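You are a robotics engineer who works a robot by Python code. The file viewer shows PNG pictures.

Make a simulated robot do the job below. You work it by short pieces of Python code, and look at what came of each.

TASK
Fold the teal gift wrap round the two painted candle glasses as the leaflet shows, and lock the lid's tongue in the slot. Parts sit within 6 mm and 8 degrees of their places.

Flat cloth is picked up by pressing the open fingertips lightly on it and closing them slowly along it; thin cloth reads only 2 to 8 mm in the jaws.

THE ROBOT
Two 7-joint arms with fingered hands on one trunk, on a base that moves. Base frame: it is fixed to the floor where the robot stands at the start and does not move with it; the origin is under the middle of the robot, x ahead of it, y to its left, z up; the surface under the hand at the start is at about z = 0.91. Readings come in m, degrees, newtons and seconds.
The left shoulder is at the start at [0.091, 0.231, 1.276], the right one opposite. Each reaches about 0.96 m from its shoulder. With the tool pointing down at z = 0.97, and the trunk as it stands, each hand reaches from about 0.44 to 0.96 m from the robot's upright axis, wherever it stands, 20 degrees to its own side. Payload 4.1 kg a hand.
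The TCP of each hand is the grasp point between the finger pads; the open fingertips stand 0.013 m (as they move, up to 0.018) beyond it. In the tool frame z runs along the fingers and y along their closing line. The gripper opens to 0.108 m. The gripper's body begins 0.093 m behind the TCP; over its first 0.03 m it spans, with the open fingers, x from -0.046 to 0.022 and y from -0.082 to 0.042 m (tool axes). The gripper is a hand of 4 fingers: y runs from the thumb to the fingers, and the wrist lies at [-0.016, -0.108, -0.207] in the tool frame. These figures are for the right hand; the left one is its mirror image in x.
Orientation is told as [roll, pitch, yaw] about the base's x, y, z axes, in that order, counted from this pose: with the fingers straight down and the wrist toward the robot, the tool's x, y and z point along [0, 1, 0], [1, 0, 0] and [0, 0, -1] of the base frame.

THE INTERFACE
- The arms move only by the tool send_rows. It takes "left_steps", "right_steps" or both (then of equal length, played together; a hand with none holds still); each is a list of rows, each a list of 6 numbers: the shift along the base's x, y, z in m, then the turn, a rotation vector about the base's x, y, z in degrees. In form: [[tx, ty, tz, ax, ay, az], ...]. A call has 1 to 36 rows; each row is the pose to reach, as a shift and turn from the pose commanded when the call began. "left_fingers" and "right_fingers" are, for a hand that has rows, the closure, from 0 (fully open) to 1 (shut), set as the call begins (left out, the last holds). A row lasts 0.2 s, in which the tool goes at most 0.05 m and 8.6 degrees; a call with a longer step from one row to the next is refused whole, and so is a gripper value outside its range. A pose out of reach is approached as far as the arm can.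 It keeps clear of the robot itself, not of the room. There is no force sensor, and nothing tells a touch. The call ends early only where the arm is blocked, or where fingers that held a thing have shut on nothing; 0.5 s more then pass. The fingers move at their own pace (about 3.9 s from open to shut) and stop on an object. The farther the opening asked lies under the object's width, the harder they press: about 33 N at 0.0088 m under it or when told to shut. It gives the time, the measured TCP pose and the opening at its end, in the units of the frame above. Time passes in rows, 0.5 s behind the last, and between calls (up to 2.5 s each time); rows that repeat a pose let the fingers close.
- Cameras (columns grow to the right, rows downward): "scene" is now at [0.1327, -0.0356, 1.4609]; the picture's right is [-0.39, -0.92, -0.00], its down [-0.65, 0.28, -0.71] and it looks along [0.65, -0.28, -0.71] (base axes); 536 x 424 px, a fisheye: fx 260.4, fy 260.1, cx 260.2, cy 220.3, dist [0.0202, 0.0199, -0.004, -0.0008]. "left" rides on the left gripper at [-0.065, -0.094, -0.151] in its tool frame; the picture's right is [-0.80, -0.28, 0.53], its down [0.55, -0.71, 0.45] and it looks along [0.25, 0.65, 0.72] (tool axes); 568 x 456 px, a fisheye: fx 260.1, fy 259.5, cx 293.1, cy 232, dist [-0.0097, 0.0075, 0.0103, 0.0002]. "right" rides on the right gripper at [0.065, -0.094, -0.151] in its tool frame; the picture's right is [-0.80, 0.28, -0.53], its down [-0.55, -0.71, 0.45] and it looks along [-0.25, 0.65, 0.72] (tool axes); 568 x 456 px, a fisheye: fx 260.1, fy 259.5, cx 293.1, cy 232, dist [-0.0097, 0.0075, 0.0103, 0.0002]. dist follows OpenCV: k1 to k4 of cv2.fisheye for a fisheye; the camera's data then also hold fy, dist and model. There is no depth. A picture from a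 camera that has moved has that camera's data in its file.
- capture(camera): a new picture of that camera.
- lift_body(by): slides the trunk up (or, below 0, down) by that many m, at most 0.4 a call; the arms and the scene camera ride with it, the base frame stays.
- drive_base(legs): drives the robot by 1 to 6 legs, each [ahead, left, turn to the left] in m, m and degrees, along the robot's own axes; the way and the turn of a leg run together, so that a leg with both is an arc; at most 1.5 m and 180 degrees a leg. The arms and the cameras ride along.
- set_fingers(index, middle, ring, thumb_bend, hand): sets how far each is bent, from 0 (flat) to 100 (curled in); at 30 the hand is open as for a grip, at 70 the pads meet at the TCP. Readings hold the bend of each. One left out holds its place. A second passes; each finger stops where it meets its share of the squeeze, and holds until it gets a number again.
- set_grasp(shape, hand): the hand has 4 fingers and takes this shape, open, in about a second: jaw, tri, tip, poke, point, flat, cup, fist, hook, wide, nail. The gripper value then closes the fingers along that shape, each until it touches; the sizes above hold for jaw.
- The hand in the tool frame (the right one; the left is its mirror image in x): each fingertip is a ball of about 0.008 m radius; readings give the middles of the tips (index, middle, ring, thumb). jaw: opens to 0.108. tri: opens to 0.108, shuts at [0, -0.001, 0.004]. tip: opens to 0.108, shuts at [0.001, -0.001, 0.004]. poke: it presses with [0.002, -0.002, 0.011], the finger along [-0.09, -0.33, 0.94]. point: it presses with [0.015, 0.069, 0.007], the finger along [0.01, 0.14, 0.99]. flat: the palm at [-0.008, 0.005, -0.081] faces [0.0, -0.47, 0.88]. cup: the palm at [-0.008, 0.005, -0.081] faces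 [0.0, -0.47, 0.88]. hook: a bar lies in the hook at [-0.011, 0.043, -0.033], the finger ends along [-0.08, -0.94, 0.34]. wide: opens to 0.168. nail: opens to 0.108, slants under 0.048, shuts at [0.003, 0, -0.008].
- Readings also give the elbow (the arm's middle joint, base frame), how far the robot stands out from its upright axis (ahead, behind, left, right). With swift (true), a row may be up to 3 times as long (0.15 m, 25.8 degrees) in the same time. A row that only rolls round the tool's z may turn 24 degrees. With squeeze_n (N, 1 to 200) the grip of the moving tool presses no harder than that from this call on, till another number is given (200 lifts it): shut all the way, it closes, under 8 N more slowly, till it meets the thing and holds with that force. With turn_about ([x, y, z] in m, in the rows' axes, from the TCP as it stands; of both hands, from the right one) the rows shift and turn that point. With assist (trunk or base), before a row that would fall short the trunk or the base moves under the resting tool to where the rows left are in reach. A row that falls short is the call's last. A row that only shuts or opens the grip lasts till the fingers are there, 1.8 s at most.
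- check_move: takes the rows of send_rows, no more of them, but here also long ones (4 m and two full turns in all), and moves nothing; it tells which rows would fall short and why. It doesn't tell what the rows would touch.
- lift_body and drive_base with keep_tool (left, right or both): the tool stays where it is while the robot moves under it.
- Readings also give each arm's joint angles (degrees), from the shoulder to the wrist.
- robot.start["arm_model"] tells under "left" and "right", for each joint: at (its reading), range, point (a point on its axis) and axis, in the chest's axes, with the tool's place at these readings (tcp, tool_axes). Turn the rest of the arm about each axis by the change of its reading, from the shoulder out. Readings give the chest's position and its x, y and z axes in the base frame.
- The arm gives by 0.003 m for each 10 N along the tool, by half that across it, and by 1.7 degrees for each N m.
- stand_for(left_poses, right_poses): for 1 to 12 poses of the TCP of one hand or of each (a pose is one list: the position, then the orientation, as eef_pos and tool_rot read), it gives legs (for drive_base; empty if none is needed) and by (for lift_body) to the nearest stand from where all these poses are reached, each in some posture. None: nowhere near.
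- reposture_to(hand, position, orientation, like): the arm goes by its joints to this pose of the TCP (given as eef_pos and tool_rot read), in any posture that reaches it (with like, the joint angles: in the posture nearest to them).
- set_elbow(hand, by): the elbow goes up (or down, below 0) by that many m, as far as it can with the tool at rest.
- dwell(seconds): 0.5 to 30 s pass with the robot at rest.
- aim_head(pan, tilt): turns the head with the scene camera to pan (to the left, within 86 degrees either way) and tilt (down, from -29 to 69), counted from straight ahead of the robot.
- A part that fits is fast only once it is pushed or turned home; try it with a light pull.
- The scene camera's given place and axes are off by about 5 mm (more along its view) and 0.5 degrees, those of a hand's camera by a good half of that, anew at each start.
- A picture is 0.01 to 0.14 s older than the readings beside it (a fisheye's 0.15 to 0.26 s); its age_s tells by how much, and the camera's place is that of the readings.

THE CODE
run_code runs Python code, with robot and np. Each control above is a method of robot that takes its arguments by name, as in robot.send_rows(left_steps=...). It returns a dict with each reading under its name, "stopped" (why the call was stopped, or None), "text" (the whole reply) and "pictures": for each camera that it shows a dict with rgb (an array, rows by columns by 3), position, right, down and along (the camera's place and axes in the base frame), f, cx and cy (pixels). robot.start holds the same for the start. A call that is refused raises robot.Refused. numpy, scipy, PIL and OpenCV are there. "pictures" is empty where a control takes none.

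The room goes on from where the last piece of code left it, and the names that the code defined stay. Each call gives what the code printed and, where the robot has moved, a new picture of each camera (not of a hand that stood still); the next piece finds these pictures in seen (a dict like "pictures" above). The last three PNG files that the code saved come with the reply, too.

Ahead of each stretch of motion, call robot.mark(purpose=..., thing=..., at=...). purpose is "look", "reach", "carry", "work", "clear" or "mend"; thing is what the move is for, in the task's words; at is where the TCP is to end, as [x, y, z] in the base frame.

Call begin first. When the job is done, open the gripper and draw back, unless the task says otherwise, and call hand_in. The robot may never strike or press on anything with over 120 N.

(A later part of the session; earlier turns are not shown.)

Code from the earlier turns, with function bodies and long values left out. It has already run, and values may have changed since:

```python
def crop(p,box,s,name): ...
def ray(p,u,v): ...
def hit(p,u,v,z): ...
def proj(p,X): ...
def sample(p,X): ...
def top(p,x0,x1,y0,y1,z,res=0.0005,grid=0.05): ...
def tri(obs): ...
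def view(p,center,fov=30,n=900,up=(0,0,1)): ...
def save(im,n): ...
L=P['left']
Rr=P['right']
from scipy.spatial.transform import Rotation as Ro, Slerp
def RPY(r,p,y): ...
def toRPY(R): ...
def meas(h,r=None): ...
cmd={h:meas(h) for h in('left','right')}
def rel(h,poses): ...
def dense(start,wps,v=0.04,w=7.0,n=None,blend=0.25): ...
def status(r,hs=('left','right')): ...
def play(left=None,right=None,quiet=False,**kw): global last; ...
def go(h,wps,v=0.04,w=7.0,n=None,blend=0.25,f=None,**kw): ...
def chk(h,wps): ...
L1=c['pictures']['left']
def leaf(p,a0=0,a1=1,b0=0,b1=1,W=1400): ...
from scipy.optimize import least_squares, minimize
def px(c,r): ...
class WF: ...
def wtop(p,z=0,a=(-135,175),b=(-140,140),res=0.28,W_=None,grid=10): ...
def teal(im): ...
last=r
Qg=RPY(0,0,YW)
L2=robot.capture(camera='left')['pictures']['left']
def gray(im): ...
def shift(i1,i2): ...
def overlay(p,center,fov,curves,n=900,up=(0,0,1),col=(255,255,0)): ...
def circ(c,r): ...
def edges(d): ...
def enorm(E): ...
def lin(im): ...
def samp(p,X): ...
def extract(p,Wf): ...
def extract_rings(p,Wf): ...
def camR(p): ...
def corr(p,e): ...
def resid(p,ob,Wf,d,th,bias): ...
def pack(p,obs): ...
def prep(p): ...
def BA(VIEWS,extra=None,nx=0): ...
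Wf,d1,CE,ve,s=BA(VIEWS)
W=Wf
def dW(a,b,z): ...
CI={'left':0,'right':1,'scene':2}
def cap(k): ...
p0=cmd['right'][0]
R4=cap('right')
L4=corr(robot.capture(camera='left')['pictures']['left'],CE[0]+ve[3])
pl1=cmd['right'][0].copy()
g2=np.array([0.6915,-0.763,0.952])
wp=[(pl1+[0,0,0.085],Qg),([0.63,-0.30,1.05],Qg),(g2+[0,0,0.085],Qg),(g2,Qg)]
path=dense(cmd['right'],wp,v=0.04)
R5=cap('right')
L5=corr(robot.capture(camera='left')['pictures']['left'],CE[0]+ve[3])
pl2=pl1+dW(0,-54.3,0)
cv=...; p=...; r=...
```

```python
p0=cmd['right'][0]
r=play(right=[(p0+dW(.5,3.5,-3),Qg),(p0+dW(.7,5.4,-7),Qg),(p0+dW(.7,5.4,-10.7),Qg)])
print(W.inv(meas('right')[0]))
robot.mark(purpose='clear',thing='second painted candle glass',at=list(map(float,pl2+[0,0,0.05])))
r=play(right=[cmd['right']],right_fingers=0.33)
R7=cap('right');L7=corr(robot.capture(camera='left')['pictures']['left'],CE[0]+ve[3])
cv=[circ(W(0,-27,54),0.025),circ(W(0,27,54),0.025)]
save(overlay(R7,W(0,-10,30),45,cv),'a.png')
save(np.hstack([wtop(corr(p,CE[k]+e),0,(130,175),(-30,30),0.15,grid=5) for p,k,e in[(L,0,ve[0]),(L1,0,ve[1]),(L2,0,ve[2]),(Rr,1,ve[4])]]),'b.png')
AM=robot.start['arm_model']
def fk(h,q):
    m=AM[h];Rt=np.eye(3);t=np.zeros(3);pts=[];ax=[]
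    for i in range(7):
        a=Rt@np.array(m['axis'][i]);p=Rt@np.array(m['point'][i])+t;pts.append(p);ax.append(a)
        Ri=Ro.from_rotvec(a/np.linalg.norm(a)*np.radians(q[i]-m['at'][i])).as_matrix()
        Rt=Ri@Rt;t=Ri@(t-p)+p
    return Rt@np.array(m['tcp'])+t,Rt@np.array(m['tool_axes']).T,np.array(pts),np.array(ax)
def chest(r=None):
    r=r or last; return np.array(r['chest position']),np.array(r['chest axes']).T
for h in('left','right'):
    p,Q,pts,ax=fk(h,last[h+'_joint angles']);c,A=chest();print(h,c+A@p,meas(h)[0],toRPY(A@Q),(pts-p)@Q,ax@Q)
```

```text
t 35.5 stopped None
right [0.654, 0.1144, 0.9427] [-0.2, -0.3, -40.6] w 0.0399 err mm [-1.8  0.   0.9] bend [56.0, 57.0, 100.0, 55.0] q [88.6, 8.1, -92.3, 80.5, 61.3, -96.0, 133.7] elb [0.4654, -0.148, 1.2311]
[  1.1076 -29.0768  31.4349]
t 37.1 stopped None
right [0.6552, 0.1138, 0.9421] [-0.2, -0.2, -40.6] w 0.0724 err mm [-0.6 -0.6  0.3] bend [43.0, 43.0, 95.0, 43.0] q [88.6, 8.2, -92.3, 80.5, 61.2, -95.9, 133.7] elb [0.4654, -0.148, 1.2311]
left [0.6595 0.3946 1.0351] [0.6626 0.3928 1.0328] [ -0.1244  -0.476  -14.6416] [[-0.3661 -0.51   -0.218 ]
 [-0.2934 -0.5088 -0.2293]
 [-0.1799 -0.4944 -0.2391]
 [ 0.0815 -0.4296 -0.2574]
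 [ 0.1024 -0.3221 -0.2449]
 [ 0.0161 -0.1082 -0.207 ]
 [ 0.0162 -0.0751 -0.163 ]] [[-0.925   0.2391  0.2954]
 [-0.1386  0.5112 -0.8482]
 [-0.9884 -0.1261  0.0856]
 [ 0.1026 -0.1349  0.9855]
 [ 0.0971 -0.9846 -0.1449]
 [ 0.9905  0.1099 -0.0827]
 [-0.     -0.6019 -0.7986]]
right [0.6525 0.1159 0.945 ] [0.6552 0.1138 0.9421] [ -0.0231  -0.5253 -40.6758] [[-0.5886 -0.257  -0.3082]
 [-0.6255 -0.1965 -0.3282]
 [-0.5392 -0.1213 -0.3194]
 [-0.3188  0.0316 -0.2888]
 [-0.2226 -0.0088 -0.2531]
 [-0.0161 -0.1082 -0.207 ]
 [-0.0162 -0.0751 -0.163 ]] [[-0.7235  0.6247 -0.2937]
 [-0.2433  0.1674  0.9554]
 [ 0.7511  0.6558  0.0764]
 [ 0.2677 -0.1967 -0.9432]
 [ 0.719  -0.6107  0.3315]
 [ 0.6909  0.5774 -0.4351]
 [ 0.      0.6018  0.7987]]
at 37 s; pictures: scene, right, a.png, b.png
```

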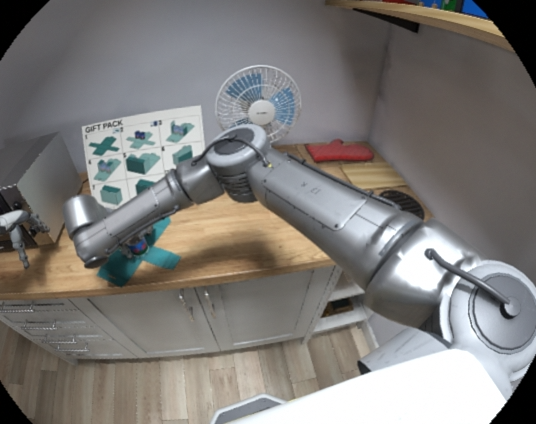

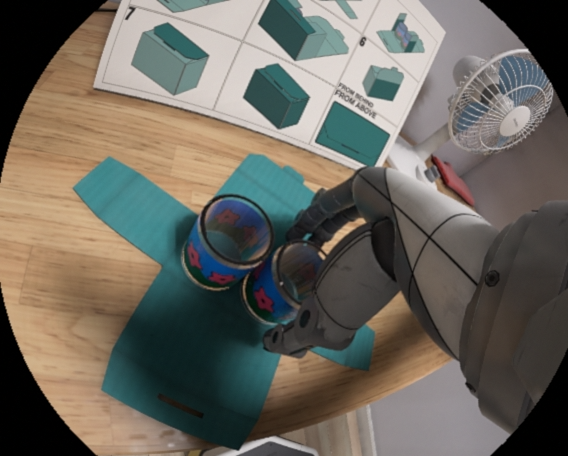

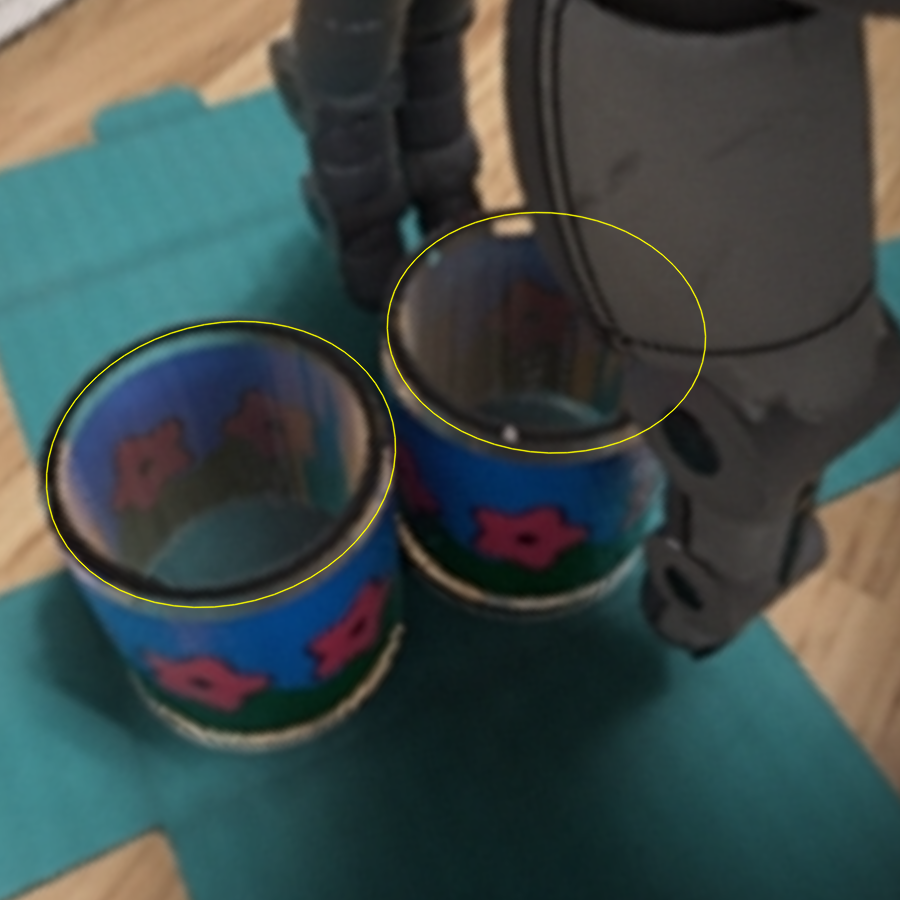

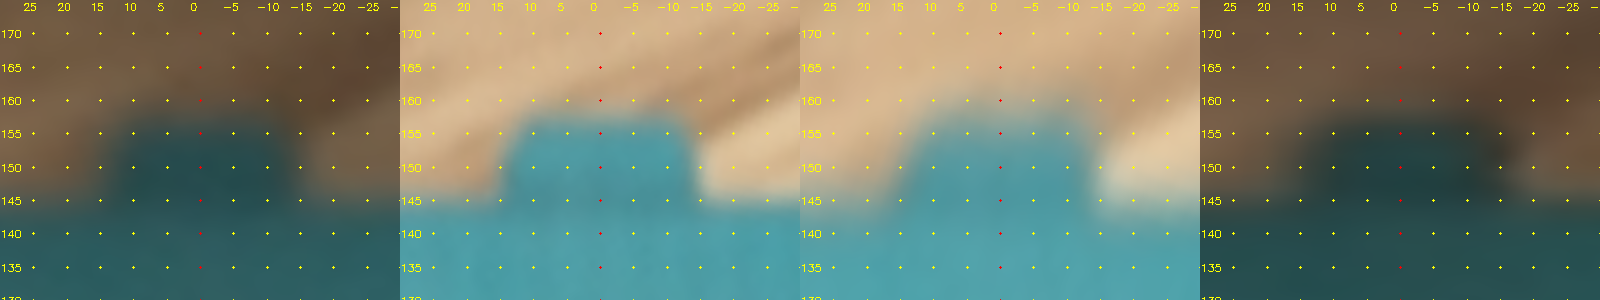

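```python
def WQ(r,p,y): return W.R@RPY(r,p,y)
def iksim(h,wps,q=None,ch=None,start=None,verbose=True):
    q=np.array(q if q is not None else last[h+'_joint angles'],float);c,A=ch or chest();rg=np.array(AM[h]['range'])
    p,Q,_,_=fk(h,q);cur=(c+A@p,Ro.from_matrix(A@Q).as_matrix())
    for wp in wps:
        for pt,Qt in dense(cur,[wp],0.02,4):
            for _ in range(3):
                p,Q,pts,ax=fk(h,q)
                e=np.r_[A.T@(pt-c)-p,Ro.from_matrix(A.T@Qt@Q.T).as_rotvec()*0.3]
                J=np.vstack([np.cross(ax,p-pts).T,ax.T*0.3])
                q=q+np.degrees(J.T@np.linalg.solve(J@J.T+1e-5*np.eye(6),e))
        cur=wp
        if verbose: print(h,W.inv(wp[0]).round(),q.round(),'OUT' if((q<rg[:,0])|(q>rg[:,1])).any() else '', 'elb',(c+A@pts[3]).round(2),'e',np.linalg.norm(e).round(3))
    return q
iksim('right',[(W(0,-30,90),Qg),(W(0,-150,10),WQ(0,0,90)),(W(0,-150,10),WQ(0,-20,90)),(W(0,-50,60),WQ(0,-20,90)),(W(0,150,10),WQ(0,0,90)),(W(120,-50,10),WQ(0,0,90)),(W(-100,-50,10),WQ(0,0,90)),(W(0,-40,45),WQ(55,0,0)),(W(150,0,5),WQ(0,0,0)),(W(-120,0,5),WQ(0,0,0))])
iksim('left',[(W(-80,40,11),RPY(0,0,-15)),(W(-80,40,11),RPY(0,0,-25)),(W(-120,0,11),WQ(0,0,0)),(W(0,0,70),WQ(0,0,0)),(W(150,0,10),WQ(0,0,0)),(W(0,150,10),WQ(0,0,0)),(W(0,150,10),WQ(0,0,90))])
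chk('left',[(W(-80,40,30),RPY(0,0,-22)),(W(-80,40,11),RPY(0,0,-22))])
chk('right',[(W(0,-30,90),Qg),(W(0,-150,10),WQ(0,0,90)),(W(0,-150,10),WQ(0,-20,90)),(W(0,-50,60),WQ(0,-20,90))]);
```

```text
right [ -0. -30.  90.] [ 93.  11. -88.  84.  65. -99. 132.]  elb [ 0.47 -0.15  1.27] e 0.0
right [  -0. -150.   10.] [  85.   43. -106.  115.   34.  -38.   74.]  elb [ 0.45 -0.37  1.27] e 0.0
right [  -0. -150.   10.] [ 63.  47. -93. 116.  -0. -36.  81.]  elb [ 0.4  -0.44  1.16] e 0.0
right [ -0. -50.  60.] [ 75.  38. -93. 105.  13. -34.  80.]  elb [ 0.45 -0.36  1.2 ] e 0.0
right [  0. 150.  10.] [ 86. -16. -69.  14.  82. -42.  -6.]  elb [ 0.43 -0.07  1.16] e 0.047
right [120. -50.  10.] [  86.   34. -101.   85.   70.  -28.   35.]  elb [ 0.47 -0.31  1.26] e 0.0
right [-100.  -50.   10.] [ 81.  23. -95. 104.  41. -50.  70.]  elb [ 0.47 -0.26  1.21] e 0.0
right [ -0. -40.  45.] [ 42.  14. -66. 101. -17. -81. 143.]  elb [ 0.35 -0.27  0.98] e 0.0
right [150.   0.   5.] [ 73.   1. -65.  45.  30. -89.  99.]  elb [ 0.44 -0.13  1.13] e 0.0
right [-120.    0.    5.] [  67.  -15.  -67.   63.   24. -113.  119.]  elb [ 0.38 -0.05  1.09] e 0.0
left [-80.  40.  11.] [  64.   64.  -71.  100. -123.   50. -134.]  elb [0.35 0.52 1.22] e 0.0
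left [-80.  40.  11.] [  64.   65.  -73.   97. -113.   43. -150.]  elb [0.35 0.53 1.23] e 0.0
left [-120.    0.   11.] [  62.   70.  -75.  103. -102.   36. -171.]  elb [0.32 0.55 1.23] e 0.0
left [ 0.  0. 70.] [  72.   56.  -74.   87.  -96.   45. -174.] OUT elb [0.4  0.48 1.24] e 0.0
left [150.   0.  10.] [  73.   30.  -72.   50.  -90.   43. -192.] OUT elb [0.46 0.33 1.18] e 0.0
left [  0. 150.  10.] [  62.   50.  -64.   56.  -79.   46. -214.] OUT elb [0.4  0.46 1.17] e 0.0
left [  0. 150.  10.] [  77.   42.  -79.   64. -127.   79.  -87.]  elb [0.45 0.39 1.23] e 0.0
left hand would fall short: row 1, 2 (row 1: the arm would meet the other arm; short by 0.041 m and 1.0 degrees; the last pose is in reach with the trunk moved by 0.05 m; with assist the robot looks for a place from which the rows are in reach)
left fingertips at the last pose, as now bent (base frame): [[0.694, 0.182, 0.92], [0.702, 0.199, 0.92], [0.708, 0.216, 0.924], [0.586, 0.241, 0.921]]
every row is in reach
right fingertips at the last pose, as now bent (base frame): [[0.659, 0.138, 0.982], [0.672, 0.127, 0.982], [0.64, 0.063, 1.026], [0.615, 0.067, 0.954]]
at 37 s; pictures: scene
```

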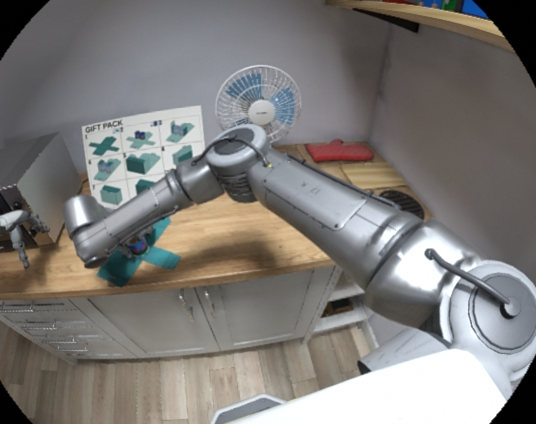

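```python
robot.mark(purpose='reach',thing='right end wall of the gift wrap',at=list(W(0,-140,14)))
r=robot.set_grasp(shape='poke',hand='left'); last=r; print(r['left_fingertips'],r['left_bend'])
cmd['left']=meas('left')[0]*0+cmd['left'][0],cmd['left'][1]
b=dense(cmd['right'],[(W(0,-30,92),Qg),(W(0,-140,75),WQ(0,0,70)),(W(0,-145,45),WQ(0,0,90))],v=0.03,w=8,blend=0.2)
QL=RPY(0,0,-24)
a=dense(cmd['left'],[(W(-80,35,45),QL)],n=len(b)-5)
r=play(left=[cmd['left']]*5+a,right=b)
r=robot.set_grasp(shape='nail',hand='right'); last=r; print(r['right_fingertips'],r['right_bend'])
r=play(left=dense(cmd['left'],[(W(-80,35,18),QL)],n=8),right=dense(cmd['right'],[(W(0,-142,14),WQ(0,0,90))],n=8),right_fingers=0.62)
print(r['right_fingertips'],r['left_fingertips'])
```

```text
[[-0.002, 0.0055, 0.0047], [0.0093, -0.0035, -0.0489], [0.027, -0.0063, -0.0531], [-0.0061, 0.0008, -0.0414]] [69.0, 92.0, 91.0, 100.0]
t 43.2 stopped None
left [0.6369, 0.208, 0.9567] [0.0, -0.3, -23.3] w 0.0 err mm [ 2.  -8.   0.4] bend [71.0, 93.0, 95.0, 100.0] q [65.0, 66.2, -69.8, 100.5, -114.1, 47.7, -146.6] elb [0.3438, 0.5246, 1.2423]
right [0.5755, 0.0289, 0.9572] [-0.1, -0.1, 48.9] w 0.0724 err mm [-1.5  1.2  0.9] bend [43.0, 43.0, 95.0, 43.0] q [86.5, 43.6, -102.1, 118.1, 39.6, -41.3, 70.1] elb [0.4468, -0.3805, 1.2864]
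[[0.0008, 0.0595, 0.0041], [-0.0088, -0.0045, -0.0502], [-0.0271, -0.0067, -0.0598], [-0.0073, -0.0608, 0.0022]] [31.0, 92.0, 95.0, 33.0]
t 46.1 stopped None
left [0.6369, 0.2081, 0.9312] [-0.1, -0.3, -23.3] w 0.0 err mm [ 2.  -7.9  1.9] bend [71.0, 93.0, 95.0, 100.0] q [63.0, 64.7, -70.5, 99.3, -116.8, 45.8, -145.9] elb [0.3432, 0.5211, 1.2289]
right [0.578, 0.0322, 0.9247] [-0.1, -0.1, 48.9] w 0.0429 err mm [-1.   2.2 -0.6] bend [62.0, 93.0, 95.0, 30.0] q [82.5, 41.6, -102.0, 115.2, 36.0, -41.1, 70.1] elb [0.4515, -0.3723, 1.2603]
[[0.0009, 0.0277, -0.0073], [-0.0093, -0.0039, -0.0509], [-0.0271, -0.0067, -0.0598], [-0.0024, -0.0308, -0.0092]] [[-0.002, 0.0007, 0.0036], [0.01, -0.0042, -0.0515], [0.0274, -0.0086, -0.0588], [-0.006, -0.0034, -0.0435]]
at 46 s; pictures: scene, right, left
```

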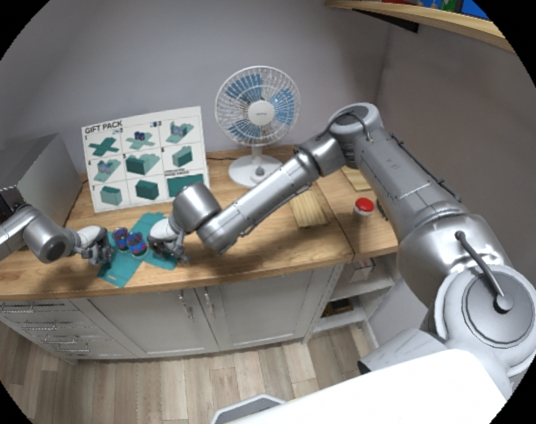

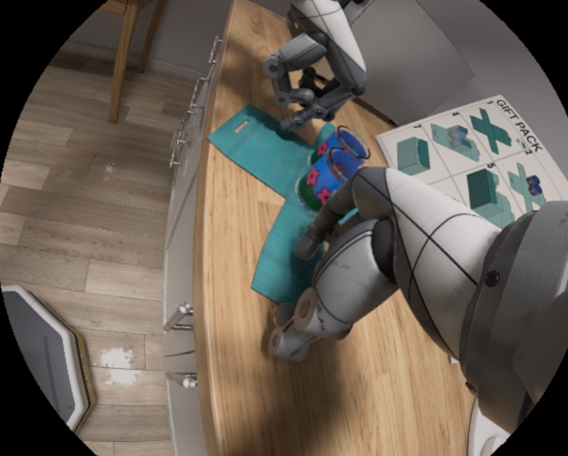

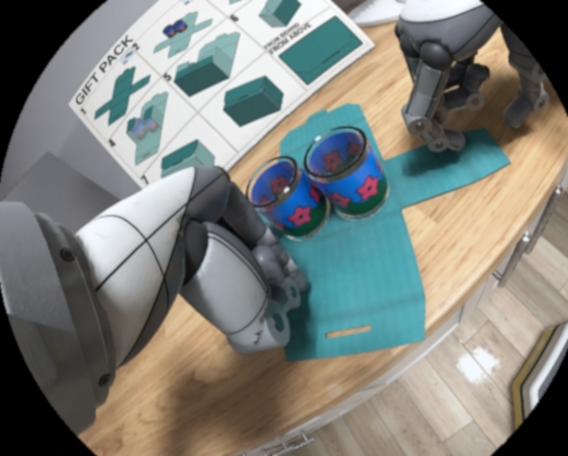

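```python
def sync(h): cmd[h]=meas(h)
sync('left');sync('right')
def tipsW(h,r=None):
    r=r or last;p,Q=meas(h,r);return np.array([p+Q@np.array(t) for t in r[h+'_fingertips']])
def ball(p,c,r=0.008):
    a=c-p['position'];a/=np.linalg.norm(a);u=np.cross(a,[0,0,1.]);u/=np.linalg.norm(u);v=np.cross(a,u);t=np.linspace(0,2*np.pi,40)[:,None]
    return c+r*(np.cos(t)*u+np.sin(t)*v)
L8=cap('left');R8=cap('right')
T=tipsW('right');print(W.inv(T));TL=tipsW('left');print(W.inv(TL))
save(overlay(L8,W(0,-142,25),26,[[T[0]],[T[3]]],1100),'a.png')
save(overlay(R8,W(0,-142,15),36,[[T[0]],[T[3]]],1000),'b.png')
save(overlay(R8,TL[0],18,[[TL[0]],ball(R8,TL[0])],700),'c.png')
```

```text
[[  -3.1067 -113.2896   20.7817]
 [   6.992  -144.9738   64.3442]
 [  24.7742 -147.8035   73.2703]
 [   0.1434 -171.7955   22.5853]]
[[-72.0307  28.6587  16.3421]
 [-80.6605  38.5967  71.3947]
 [-90.1969  53.8267  78.6412]
 [-74.9756  23.6021  63.4269]]
at 46 s; pictures: a.png, b.png, c.png
```

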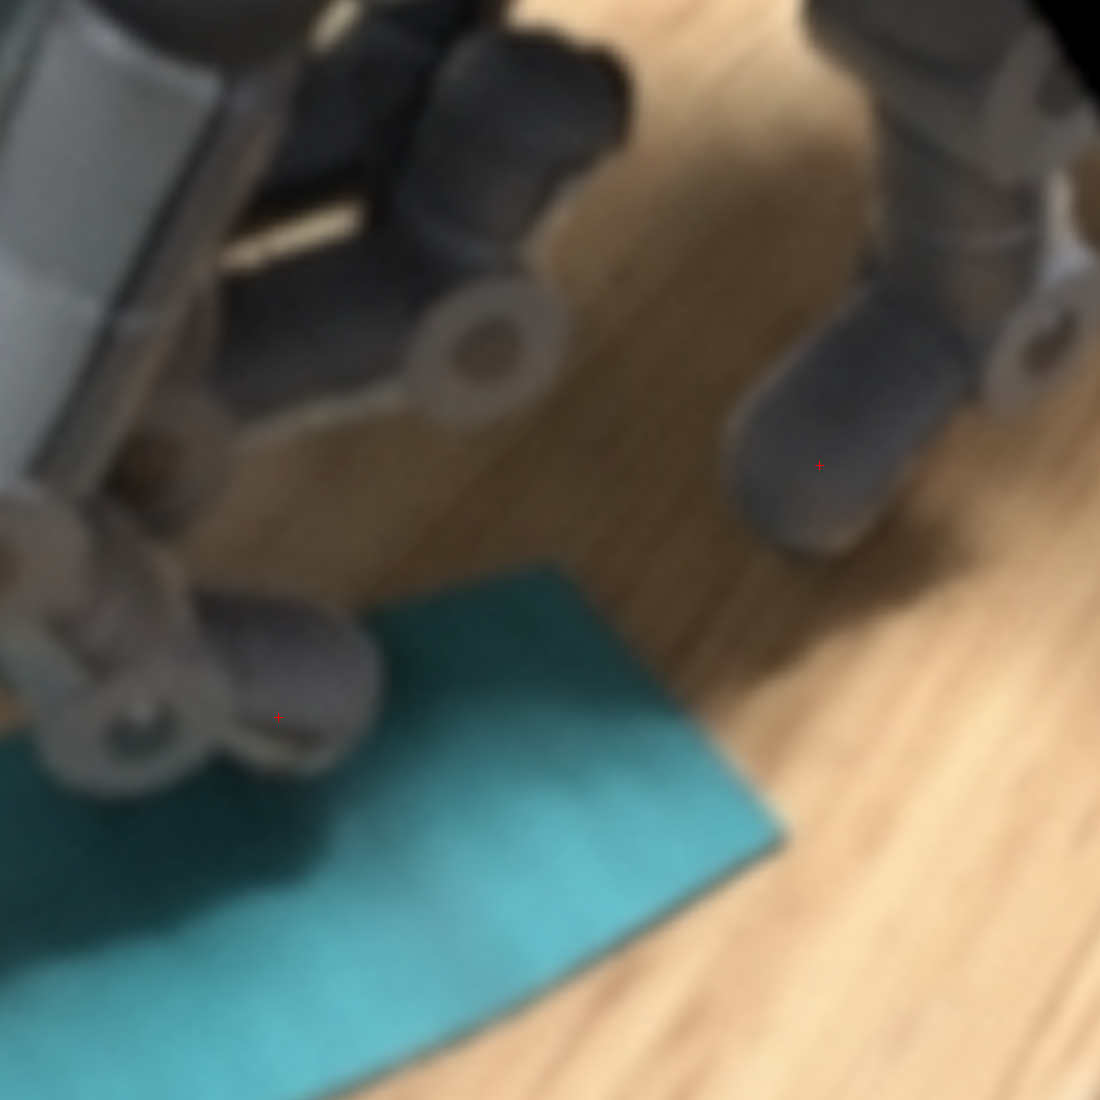

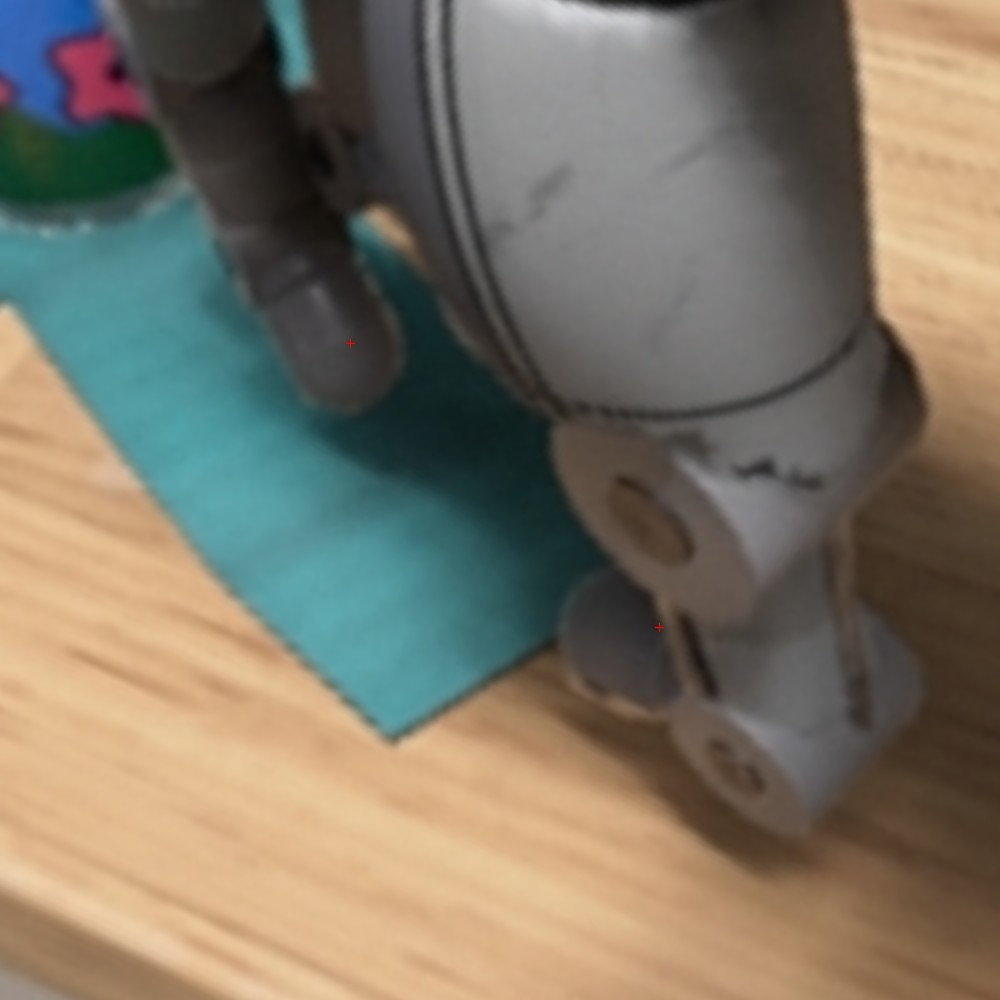

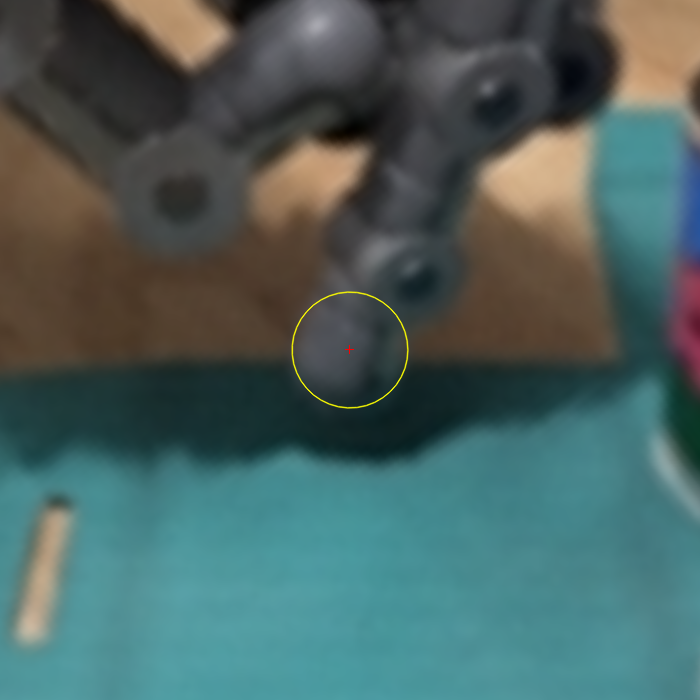

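```python
def vray(p,center,fov,n,u,v,up=(0,0,1)):
    a=np.array(center,float)-p['position'];a/=np.linalg.norm(a)
    r=np.cross(a,up);r/=np.linalg.norm(r);d=np.cross(a,r);t=np.tan(np.radians(fov/2))
    x=a+r*(2*u/(n-1)-1)*t+d*(2*v/(n-1)-1)*t;return p['position'],x/np.linalg.norm(x)
def tri2(*rs):
    A=np.zeros((3,3));b=np.zeros(3)
    for o,r in rs: M=np.eye(3)-np.outer(r,r);A+=M;b+=M@o
    X=np.linalg.solve(A,b);return X,[round(1000*np.linalg.norm(np.cross(X-o,r)),1) for o,r in rs]
p,Q=meas('right')
vl=lambda u,v:vray(L8,W(0,-142,25),26,1100,u,v);vr=lambda u,v:vray(R8,W(0,-142,15),36,1000,u,v)
for nm,a,b in[('IP',(1050,345),(733,765)),('MCP',(1035,85),(650,520)),('tipball',(812,465),(625,635)),('idxball',(295,685),(345,358))]:
    X,e=tri2(vl(*a),vr(*b));print(nm,(X-p)@Q*1000,e)
X,e=tri2(vl(785,838),vr(393,740));print('corner',W.inv(X),e)
o,d=vl(140,725);o=(o-p)@Q;d=d@Q;print('DIP',(o+d*(0.009-o[0])/d[0])*1000)
```

```text
IP [  5.9407 -51.4185 -20.0467] [np.float64(1.4), np.float64(1.4)]
MCP [ 10.4764 -40.8143 -52.4369] [np.float64(2.0), np.float64(2.0)]
tipball [  0.4445 -29.1411 -10.5189] [np.float64(1.5), np.float64(1.5)]
idxball [ 2.1163 25.4052 -9.3336] [np.float64(1.6), np.float64(1.6)]
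corner [ -24.2683 -154.5079    1.099 ] [np.float64(1.6), np.float64(1.6)]
DIP [  9.      42.1981 -20.7847]
at 46 s; pictures: none, as the robot has not moved
```

```python
def rep(r,hs=('left','right')):
    for h in hs:
        p,Q=meas(h,r);print(h,'TCP',W.inv(p).round(1),'cmd',W.inv(cmd[h][0]).round(1),'rpy',toRPY(W.R.T@Q).round(1),'idx',W.inv(tipsW(h,r)[0]).round(1),'th',W.inv(tipsW(h,r)[3]).round(1),np.array(r[h+'_fingertips'])[[0,3]].ravel()*1000)
Qs=WQ(0,-6,90)
r=play(left=dense(cmd['left'],[(cmd['left'][0]+[0,0,-0.0105],cmd['left'][1])],n=4),right=dense(cmd['right'],[(W(-2,-138,0),Qs)],n=4))
rep(r)
L9=cap('left');R9=cap('right');T=tipsW('right')
save(overlay(L9,W(0,-142,15),26,[[T[0]],[T[3]]],900),'a.png')
save(overlay(R9,W(0,-142,5),36,[[T[0]],[T[3]]],900),'b.png')
```

```text
t 47.4 stopped None
left [0.6375, 0.2071, 0.9223] [0.0, -0.7, -23.2] w 0.0 err mm [ 0.6 -1.   1.6] bend [71.0, 93.0, 95.0, 100.0] q [62.4, 64.2, -70.6, 98.8, -117.5, 45.2, -145.7] elb [0.3444, 0.5196, 1.22]
right [0.5788, 0.0349, 0.9127] [0.0, -6.2, 49.0] w 0.0411 err mm [-1.3  0.6  1.4] bend [61.0, 93.0, 95.0, 31.0] q [76.1, 42.5, -99.8, 114.7, 24.1, -40.0, 73.7] elb [0.4401, -0.389, 1.2206]
left TCP [-72.2  30.   11. ] cmd [-73.3  30.4   9.4] rpy [ 0.  -0.7 17.9] idx [-72.5  26.4   7.8] th [-74.3  23.1  55. ] [ -3.3  -1.4   3.2  -5.9  -3.5 -44. ]
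right TCP [  -3.4 -138.4    1.4] cmd [  -2. -138.    0.] rpy [ 0.  -6.2 90.1] idx [  -4.4 -111.4   12. ] th [  -2.5 -168.6    7.4] [  1.   28.   -7.6  -0.9 -29.4  -9.2]
at 47 s; pictures: scene, right, left, a.png, b.png
```

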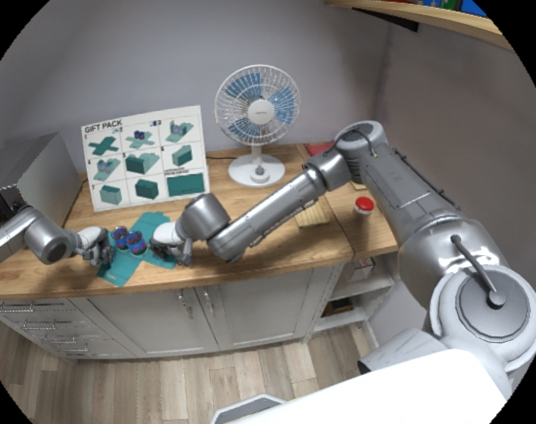

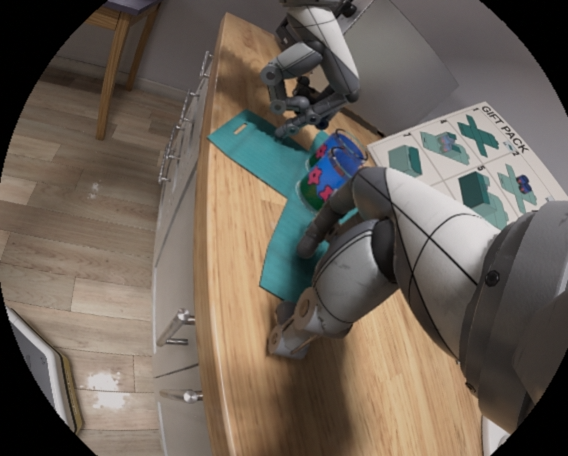

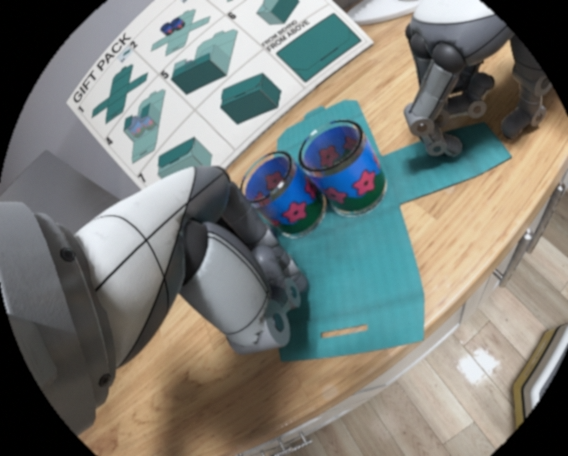

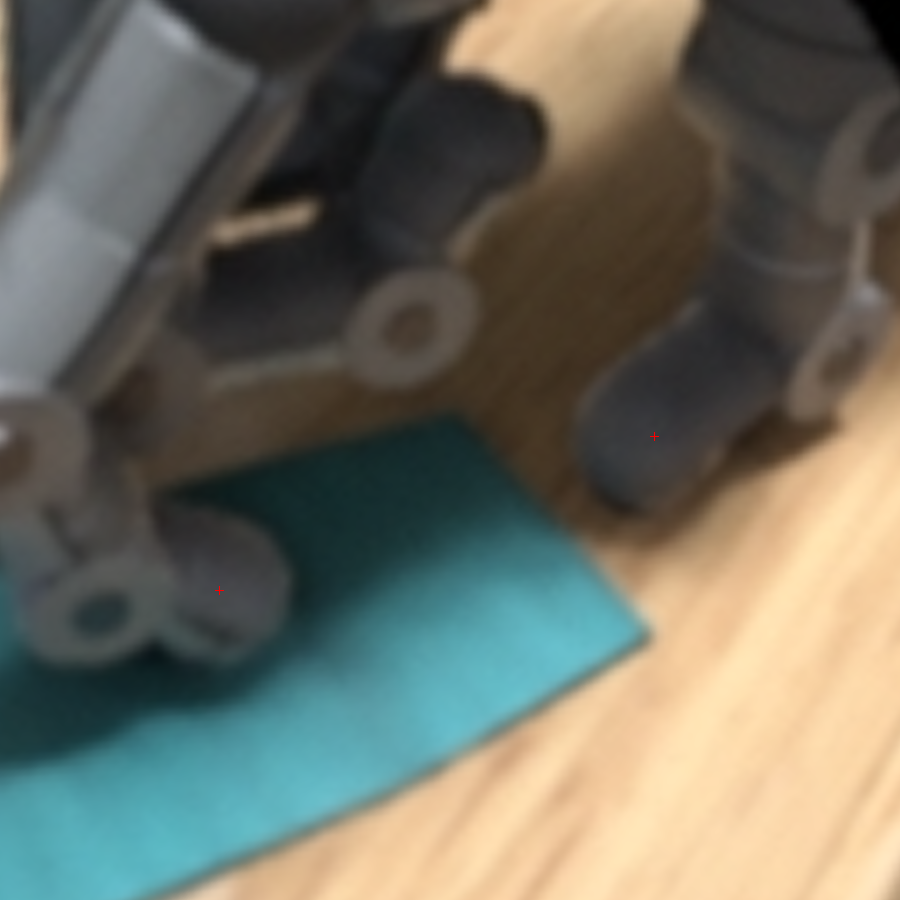

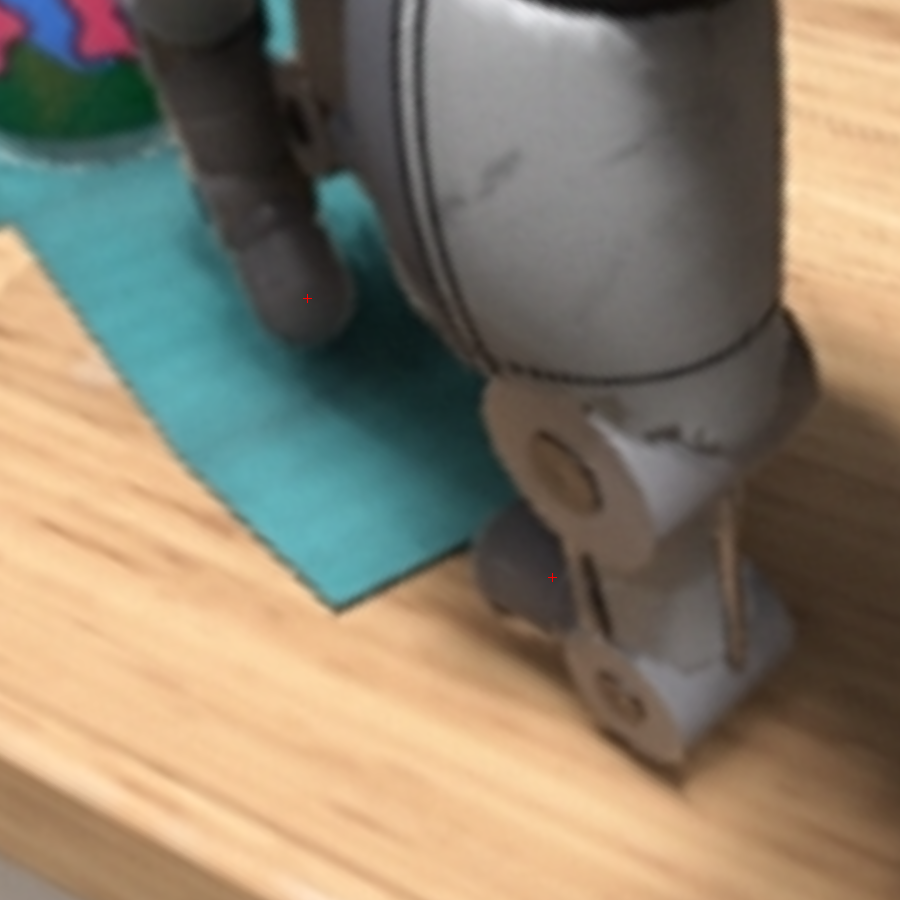

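```python
robot.mark(purpose='work',thing='right end wall of the gift wrap',at=list(W(-2,-127,14)))
r=play(right=[(W(-2,b,z),Qs) for b,z in[(-135,-.7),(-132,-.7),(-130,-.7),(-128,-.7),(-127.5,2),(-127,7),(-126.3,14)]])
rep(r)
L9=cap('left');R9=cap('right');T=tipsW('right')
save(overlay(L9,W(0,-122,15),36,[[T[0]],[T[3]]],900),'a.png')
save(overlay(R9,W(0,-132,5),40,[[T[0]],[T[3]]],900),'b.png')
```

```text
t 49.2 stopped None
right [0.5856, 0.0416, 0.9269] [0.0, -6.2, 49.0] w 0.0449 err mm [-2.2 -1.5  1.6] bend [61.0, 93.0, 95.0, 27.0] q [78.1, 41.9, -99.3, 114.2, 26.9, -40.0, 73.0] elb [0.4427, -0.382, 1.2303]
left TCP [-72.   29.9  12.2] cmd [-73.3  30.4   9.4] rpy [ 0.  -0.7 17.9] idx [-71.3  27.9   9.2] th [-73.8  23.1  55.9] [ -2.1   0.    3.   -5.9  -3.2 -43.7]
right TCP [  -2.7 -128.9   15.6] cmd [  -2.  -126.3   14. ] rpy [ 0.  -6.2 90.1] idx [  -3.7 -101.9   26.2] th [  -0.7 -159.4   20. ] [  1.   28.   -7.6  -1.9 -29.9  -7.6]
at 49 s; pictures: scene, right, a.png, b.png
```

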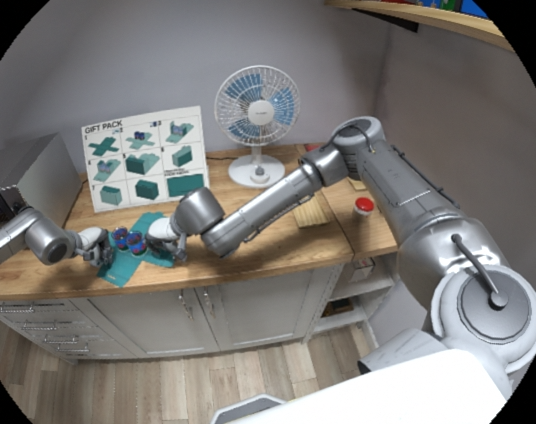

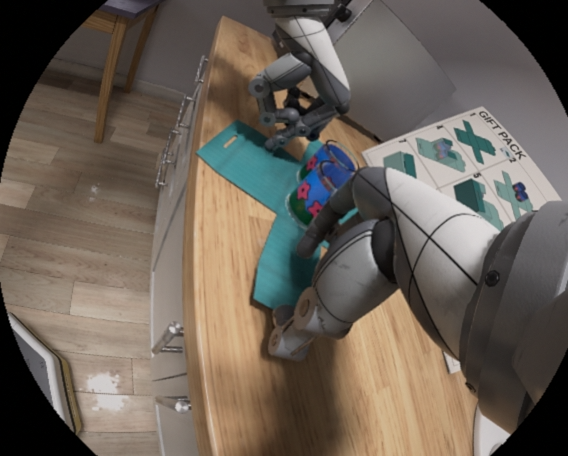

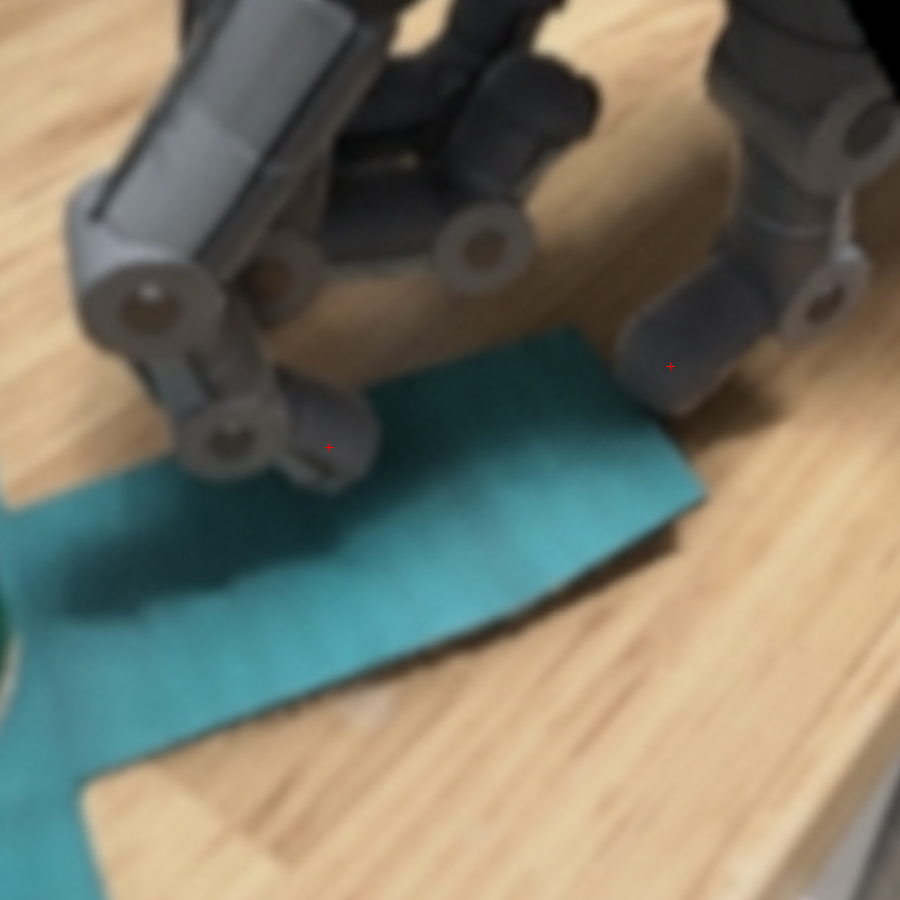

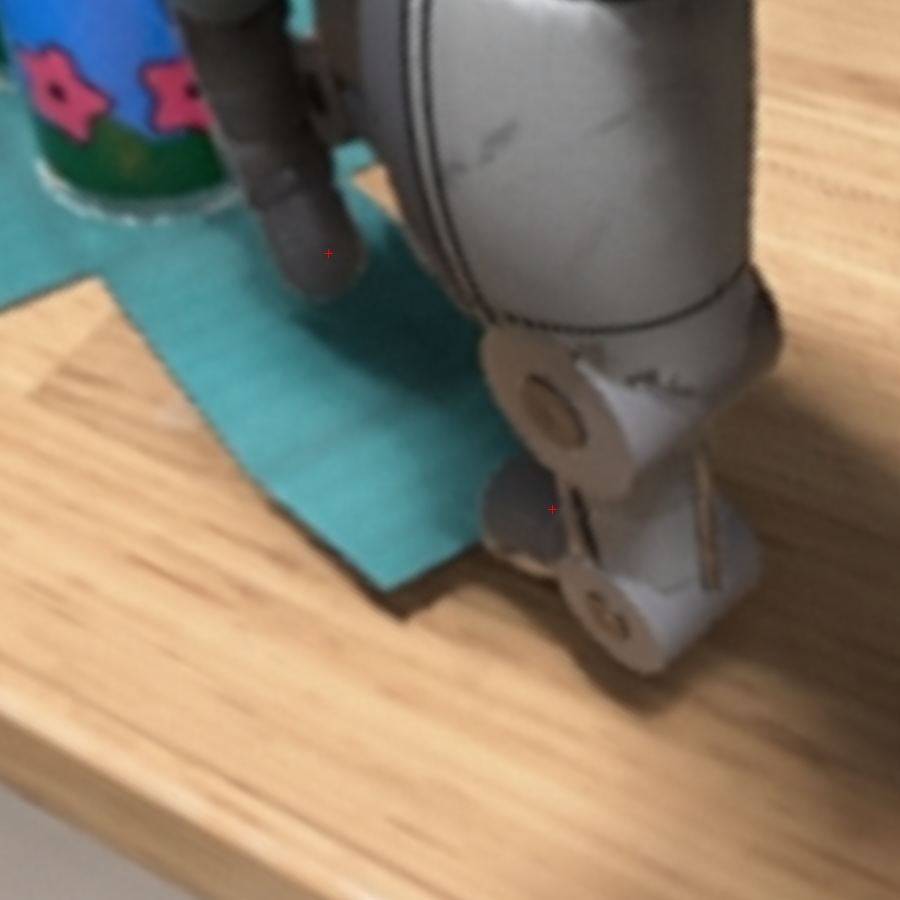

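```python
CH={'R':((0,-1),56.5,[65.5,33.6]),'L':((0,1),56.5,[65.5,33.6]),'F':((-1,0),29.3,[68,28.3]),'B':((1,0),29.3,[70.7,45.4,12.2])}
OUT={'R':[[(0,27.3),(65.5,27.3)],[(0,27.3),(33.6,22.5)]],'F':[[(0,56),(68,56)],[(0,56),(28.3,50.5)]],'B':[[(0,56),(70.7,56)],[(0,56),(31.8,56),(45.4,41.6)],[(0,14.7),(12.2,12)]]};OUT['L']=OUT['R']
ST={'R':[0,0],'L':[0,0],'F':[0,0],'B':[0,0,0]}
def pp(k,i,s,t,st=None,n=0):
    st=st or ST;d,h,Ls=CH[k];r=h;z=-0.3;an=0
    for j in range(i+1):
        an+=np.radians(st[k][j]);l=Ls[j] if j<i else s;r+=l*np.cos(an);z+=l*np.sin(an)
    r+=n*np.sin(an);z-=n*np.cos(an)
    return np.array([d[0]*r+abs(d[1])*t,d[1]*r+abs(d[0])*t,z])
def model(st=None,Wf=None):
    Wf=Wf or W;cv=[]
    for k in CH:
        for i,o in enumerate(OUT[k]):
            pts=o+[(s,-t) for s,t in o[::-1]]+o[:1];cv.append(Wf(np.array([pp(k,i,s,t,st) for s,t in pts])))
    cv.append(Wf(np.array([pp('F',1,s,t,st) for s,t in[(10,16.3),(14.4,16.3),(14.4,-16.3),(10,-16.3),(10,16.3)]])))
    return cv
VW={}
def show(name,p,c,fov,n=900,mod=True,extra=[],st=None,Wf=None,gain=1.0):
    c=W(*c);VW[name]=(p,c,fov,n);q=dict(p)
    if gain!=1: q['rgb']=(255*(p['rgb']/255.)**(1/gain)).astype('u1')
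    save(overlay(q,c,fov,(model(st,Wf) if mod else [])+list(extra),n),name+'.png')
def V(name,u,v): return vray(*VW[name],u,v)
def fit(obs,free,pose=False,apply=True):
    global W
    def un(x):
        st={k:list(v) for k,v in ST.items()}
        for (k,i),a in zip(free,x): st[k][i]=float(a)
        Wf=WF((W.c+dW(x[-3],x[-2],0))[:2],W.yaw+x[-1],W.c[2]) if pose else W
        return st,Wf
    def f(x):
        st,Wf=un(x);return np.concatenate([np.cross(Wf(pp(*m,st))-o,d)*1000 for m,(o,d) in obs])
    s=least_squares(f,[ST[k][i]+.1 for k,i in free]+([0.1,0.1,0.1] if pose else []));st,Wf=un(s.x)
    print(s.x.round(1),'res',np.linalg.norm(s.fun.reshape(-1,3),axis=1).round(1))
    if apply: ST.update(st);W=Wf
    return st,Wf
VW['a']=(L9,W(0,-122,15),36,900);VW['b']=(R9,W(0,-132,5),40,900)
fit([(('R',1,33.6,-22.5),V('a',707,493)),(('R',1,33.6,22.5),V('a',570,324)),(('R',1,0,-27.3),V('a',537,592)),(('R',0,-.5,-27.3),V('a',78,785)),
     (('R',1,33.6,-22.5),V('b',387,590)),(('R',1,0,-27.3),V('b',255,480)),(('R',0,-.5,-27.3),V('b',100,273))],[('R',0),('R',1)],True,False)
print(W.inv(tri2(V('a',707,493),V('b',387,590))[0]),W.inv(tri2(V('a',78,785),V('b',100,273))[0]))
```

```text
[ 8.   0.4 -1.8 -0.4  0.3] res [1.2 1.3 2.8 2.1 1.7 2.1 1.2]
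[ -24.004  -154.3116   13.9398] [-29.1199 -57.0454   2.0087]
at 49 s; pictures: none, as the robot has not moved
```

```python
c0=np.array([-56.5-98.7*np.cos(np.radians(8)),98.7*np.sin(np.radians(8))]);off=np.array([-126.3,14])-c0
path=[]
for th,rad in[(12,98.6),(18,98.5),(24,98.4),(30,98.3),(36,98.2),(42,98.1),(46,98),(47,101),(45,107)]:
    c=np.array([-56.5-rad*np.cos(np.radians(th)),rad*np.sin(np.radians(th))])+off
    path.append((W(-2,*c),Qs))
robot.mark(purpose='work',thing='right end wall of the gift wrap',at=list(path[-1][0]))
r=play(right=path);rep(r)
L9=cap('left');R9=cap('right');T=tipsW('right')
ST['R']=[40,0]
show('a',L9,(0,-100,35),45,extra=[[T[0]],[T[3]]]);show('b',R9,(0,-100,35),45,extra=[[T[0]],[T[3]]])
```

```text
t 51.9 stopped None
right [0.6017, 0.0599, 0.988] [0.0, -6.2, 49.0] w 0.0402 err mm [-0.6  0.1  0.8] bend [61.0, 93.0, 95.0, 28.0] q [86.9, 42.3, -98.8, 114.9, 37.0, -39.5, 71.4] elb [0.4495, -0.3706, 1.2846]
left TCP [-73.6  29.7  11.8] cmd [-73.3  30.4   9.4] rpy [-0.  -0.6 17.9] idx [-72.9  27.7   8.8] th [-75.3  23.   55.5] [ -2.1   0.    3.   -5.9  -3.2 -43.7]
right TCP [  -2.5 -104.5   76.7] cmd [  -2.  -104.2   75.9] rpy [ 0.  -6.2 90.1] idx [ -3.6 -77.5  87.3] th [  -0.9 -134.    82.8] [  1.   28.   -7.6  -1.6 -28.7  -9.2]
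at 52 s; pictures: scene, right, a.png, b.png
```

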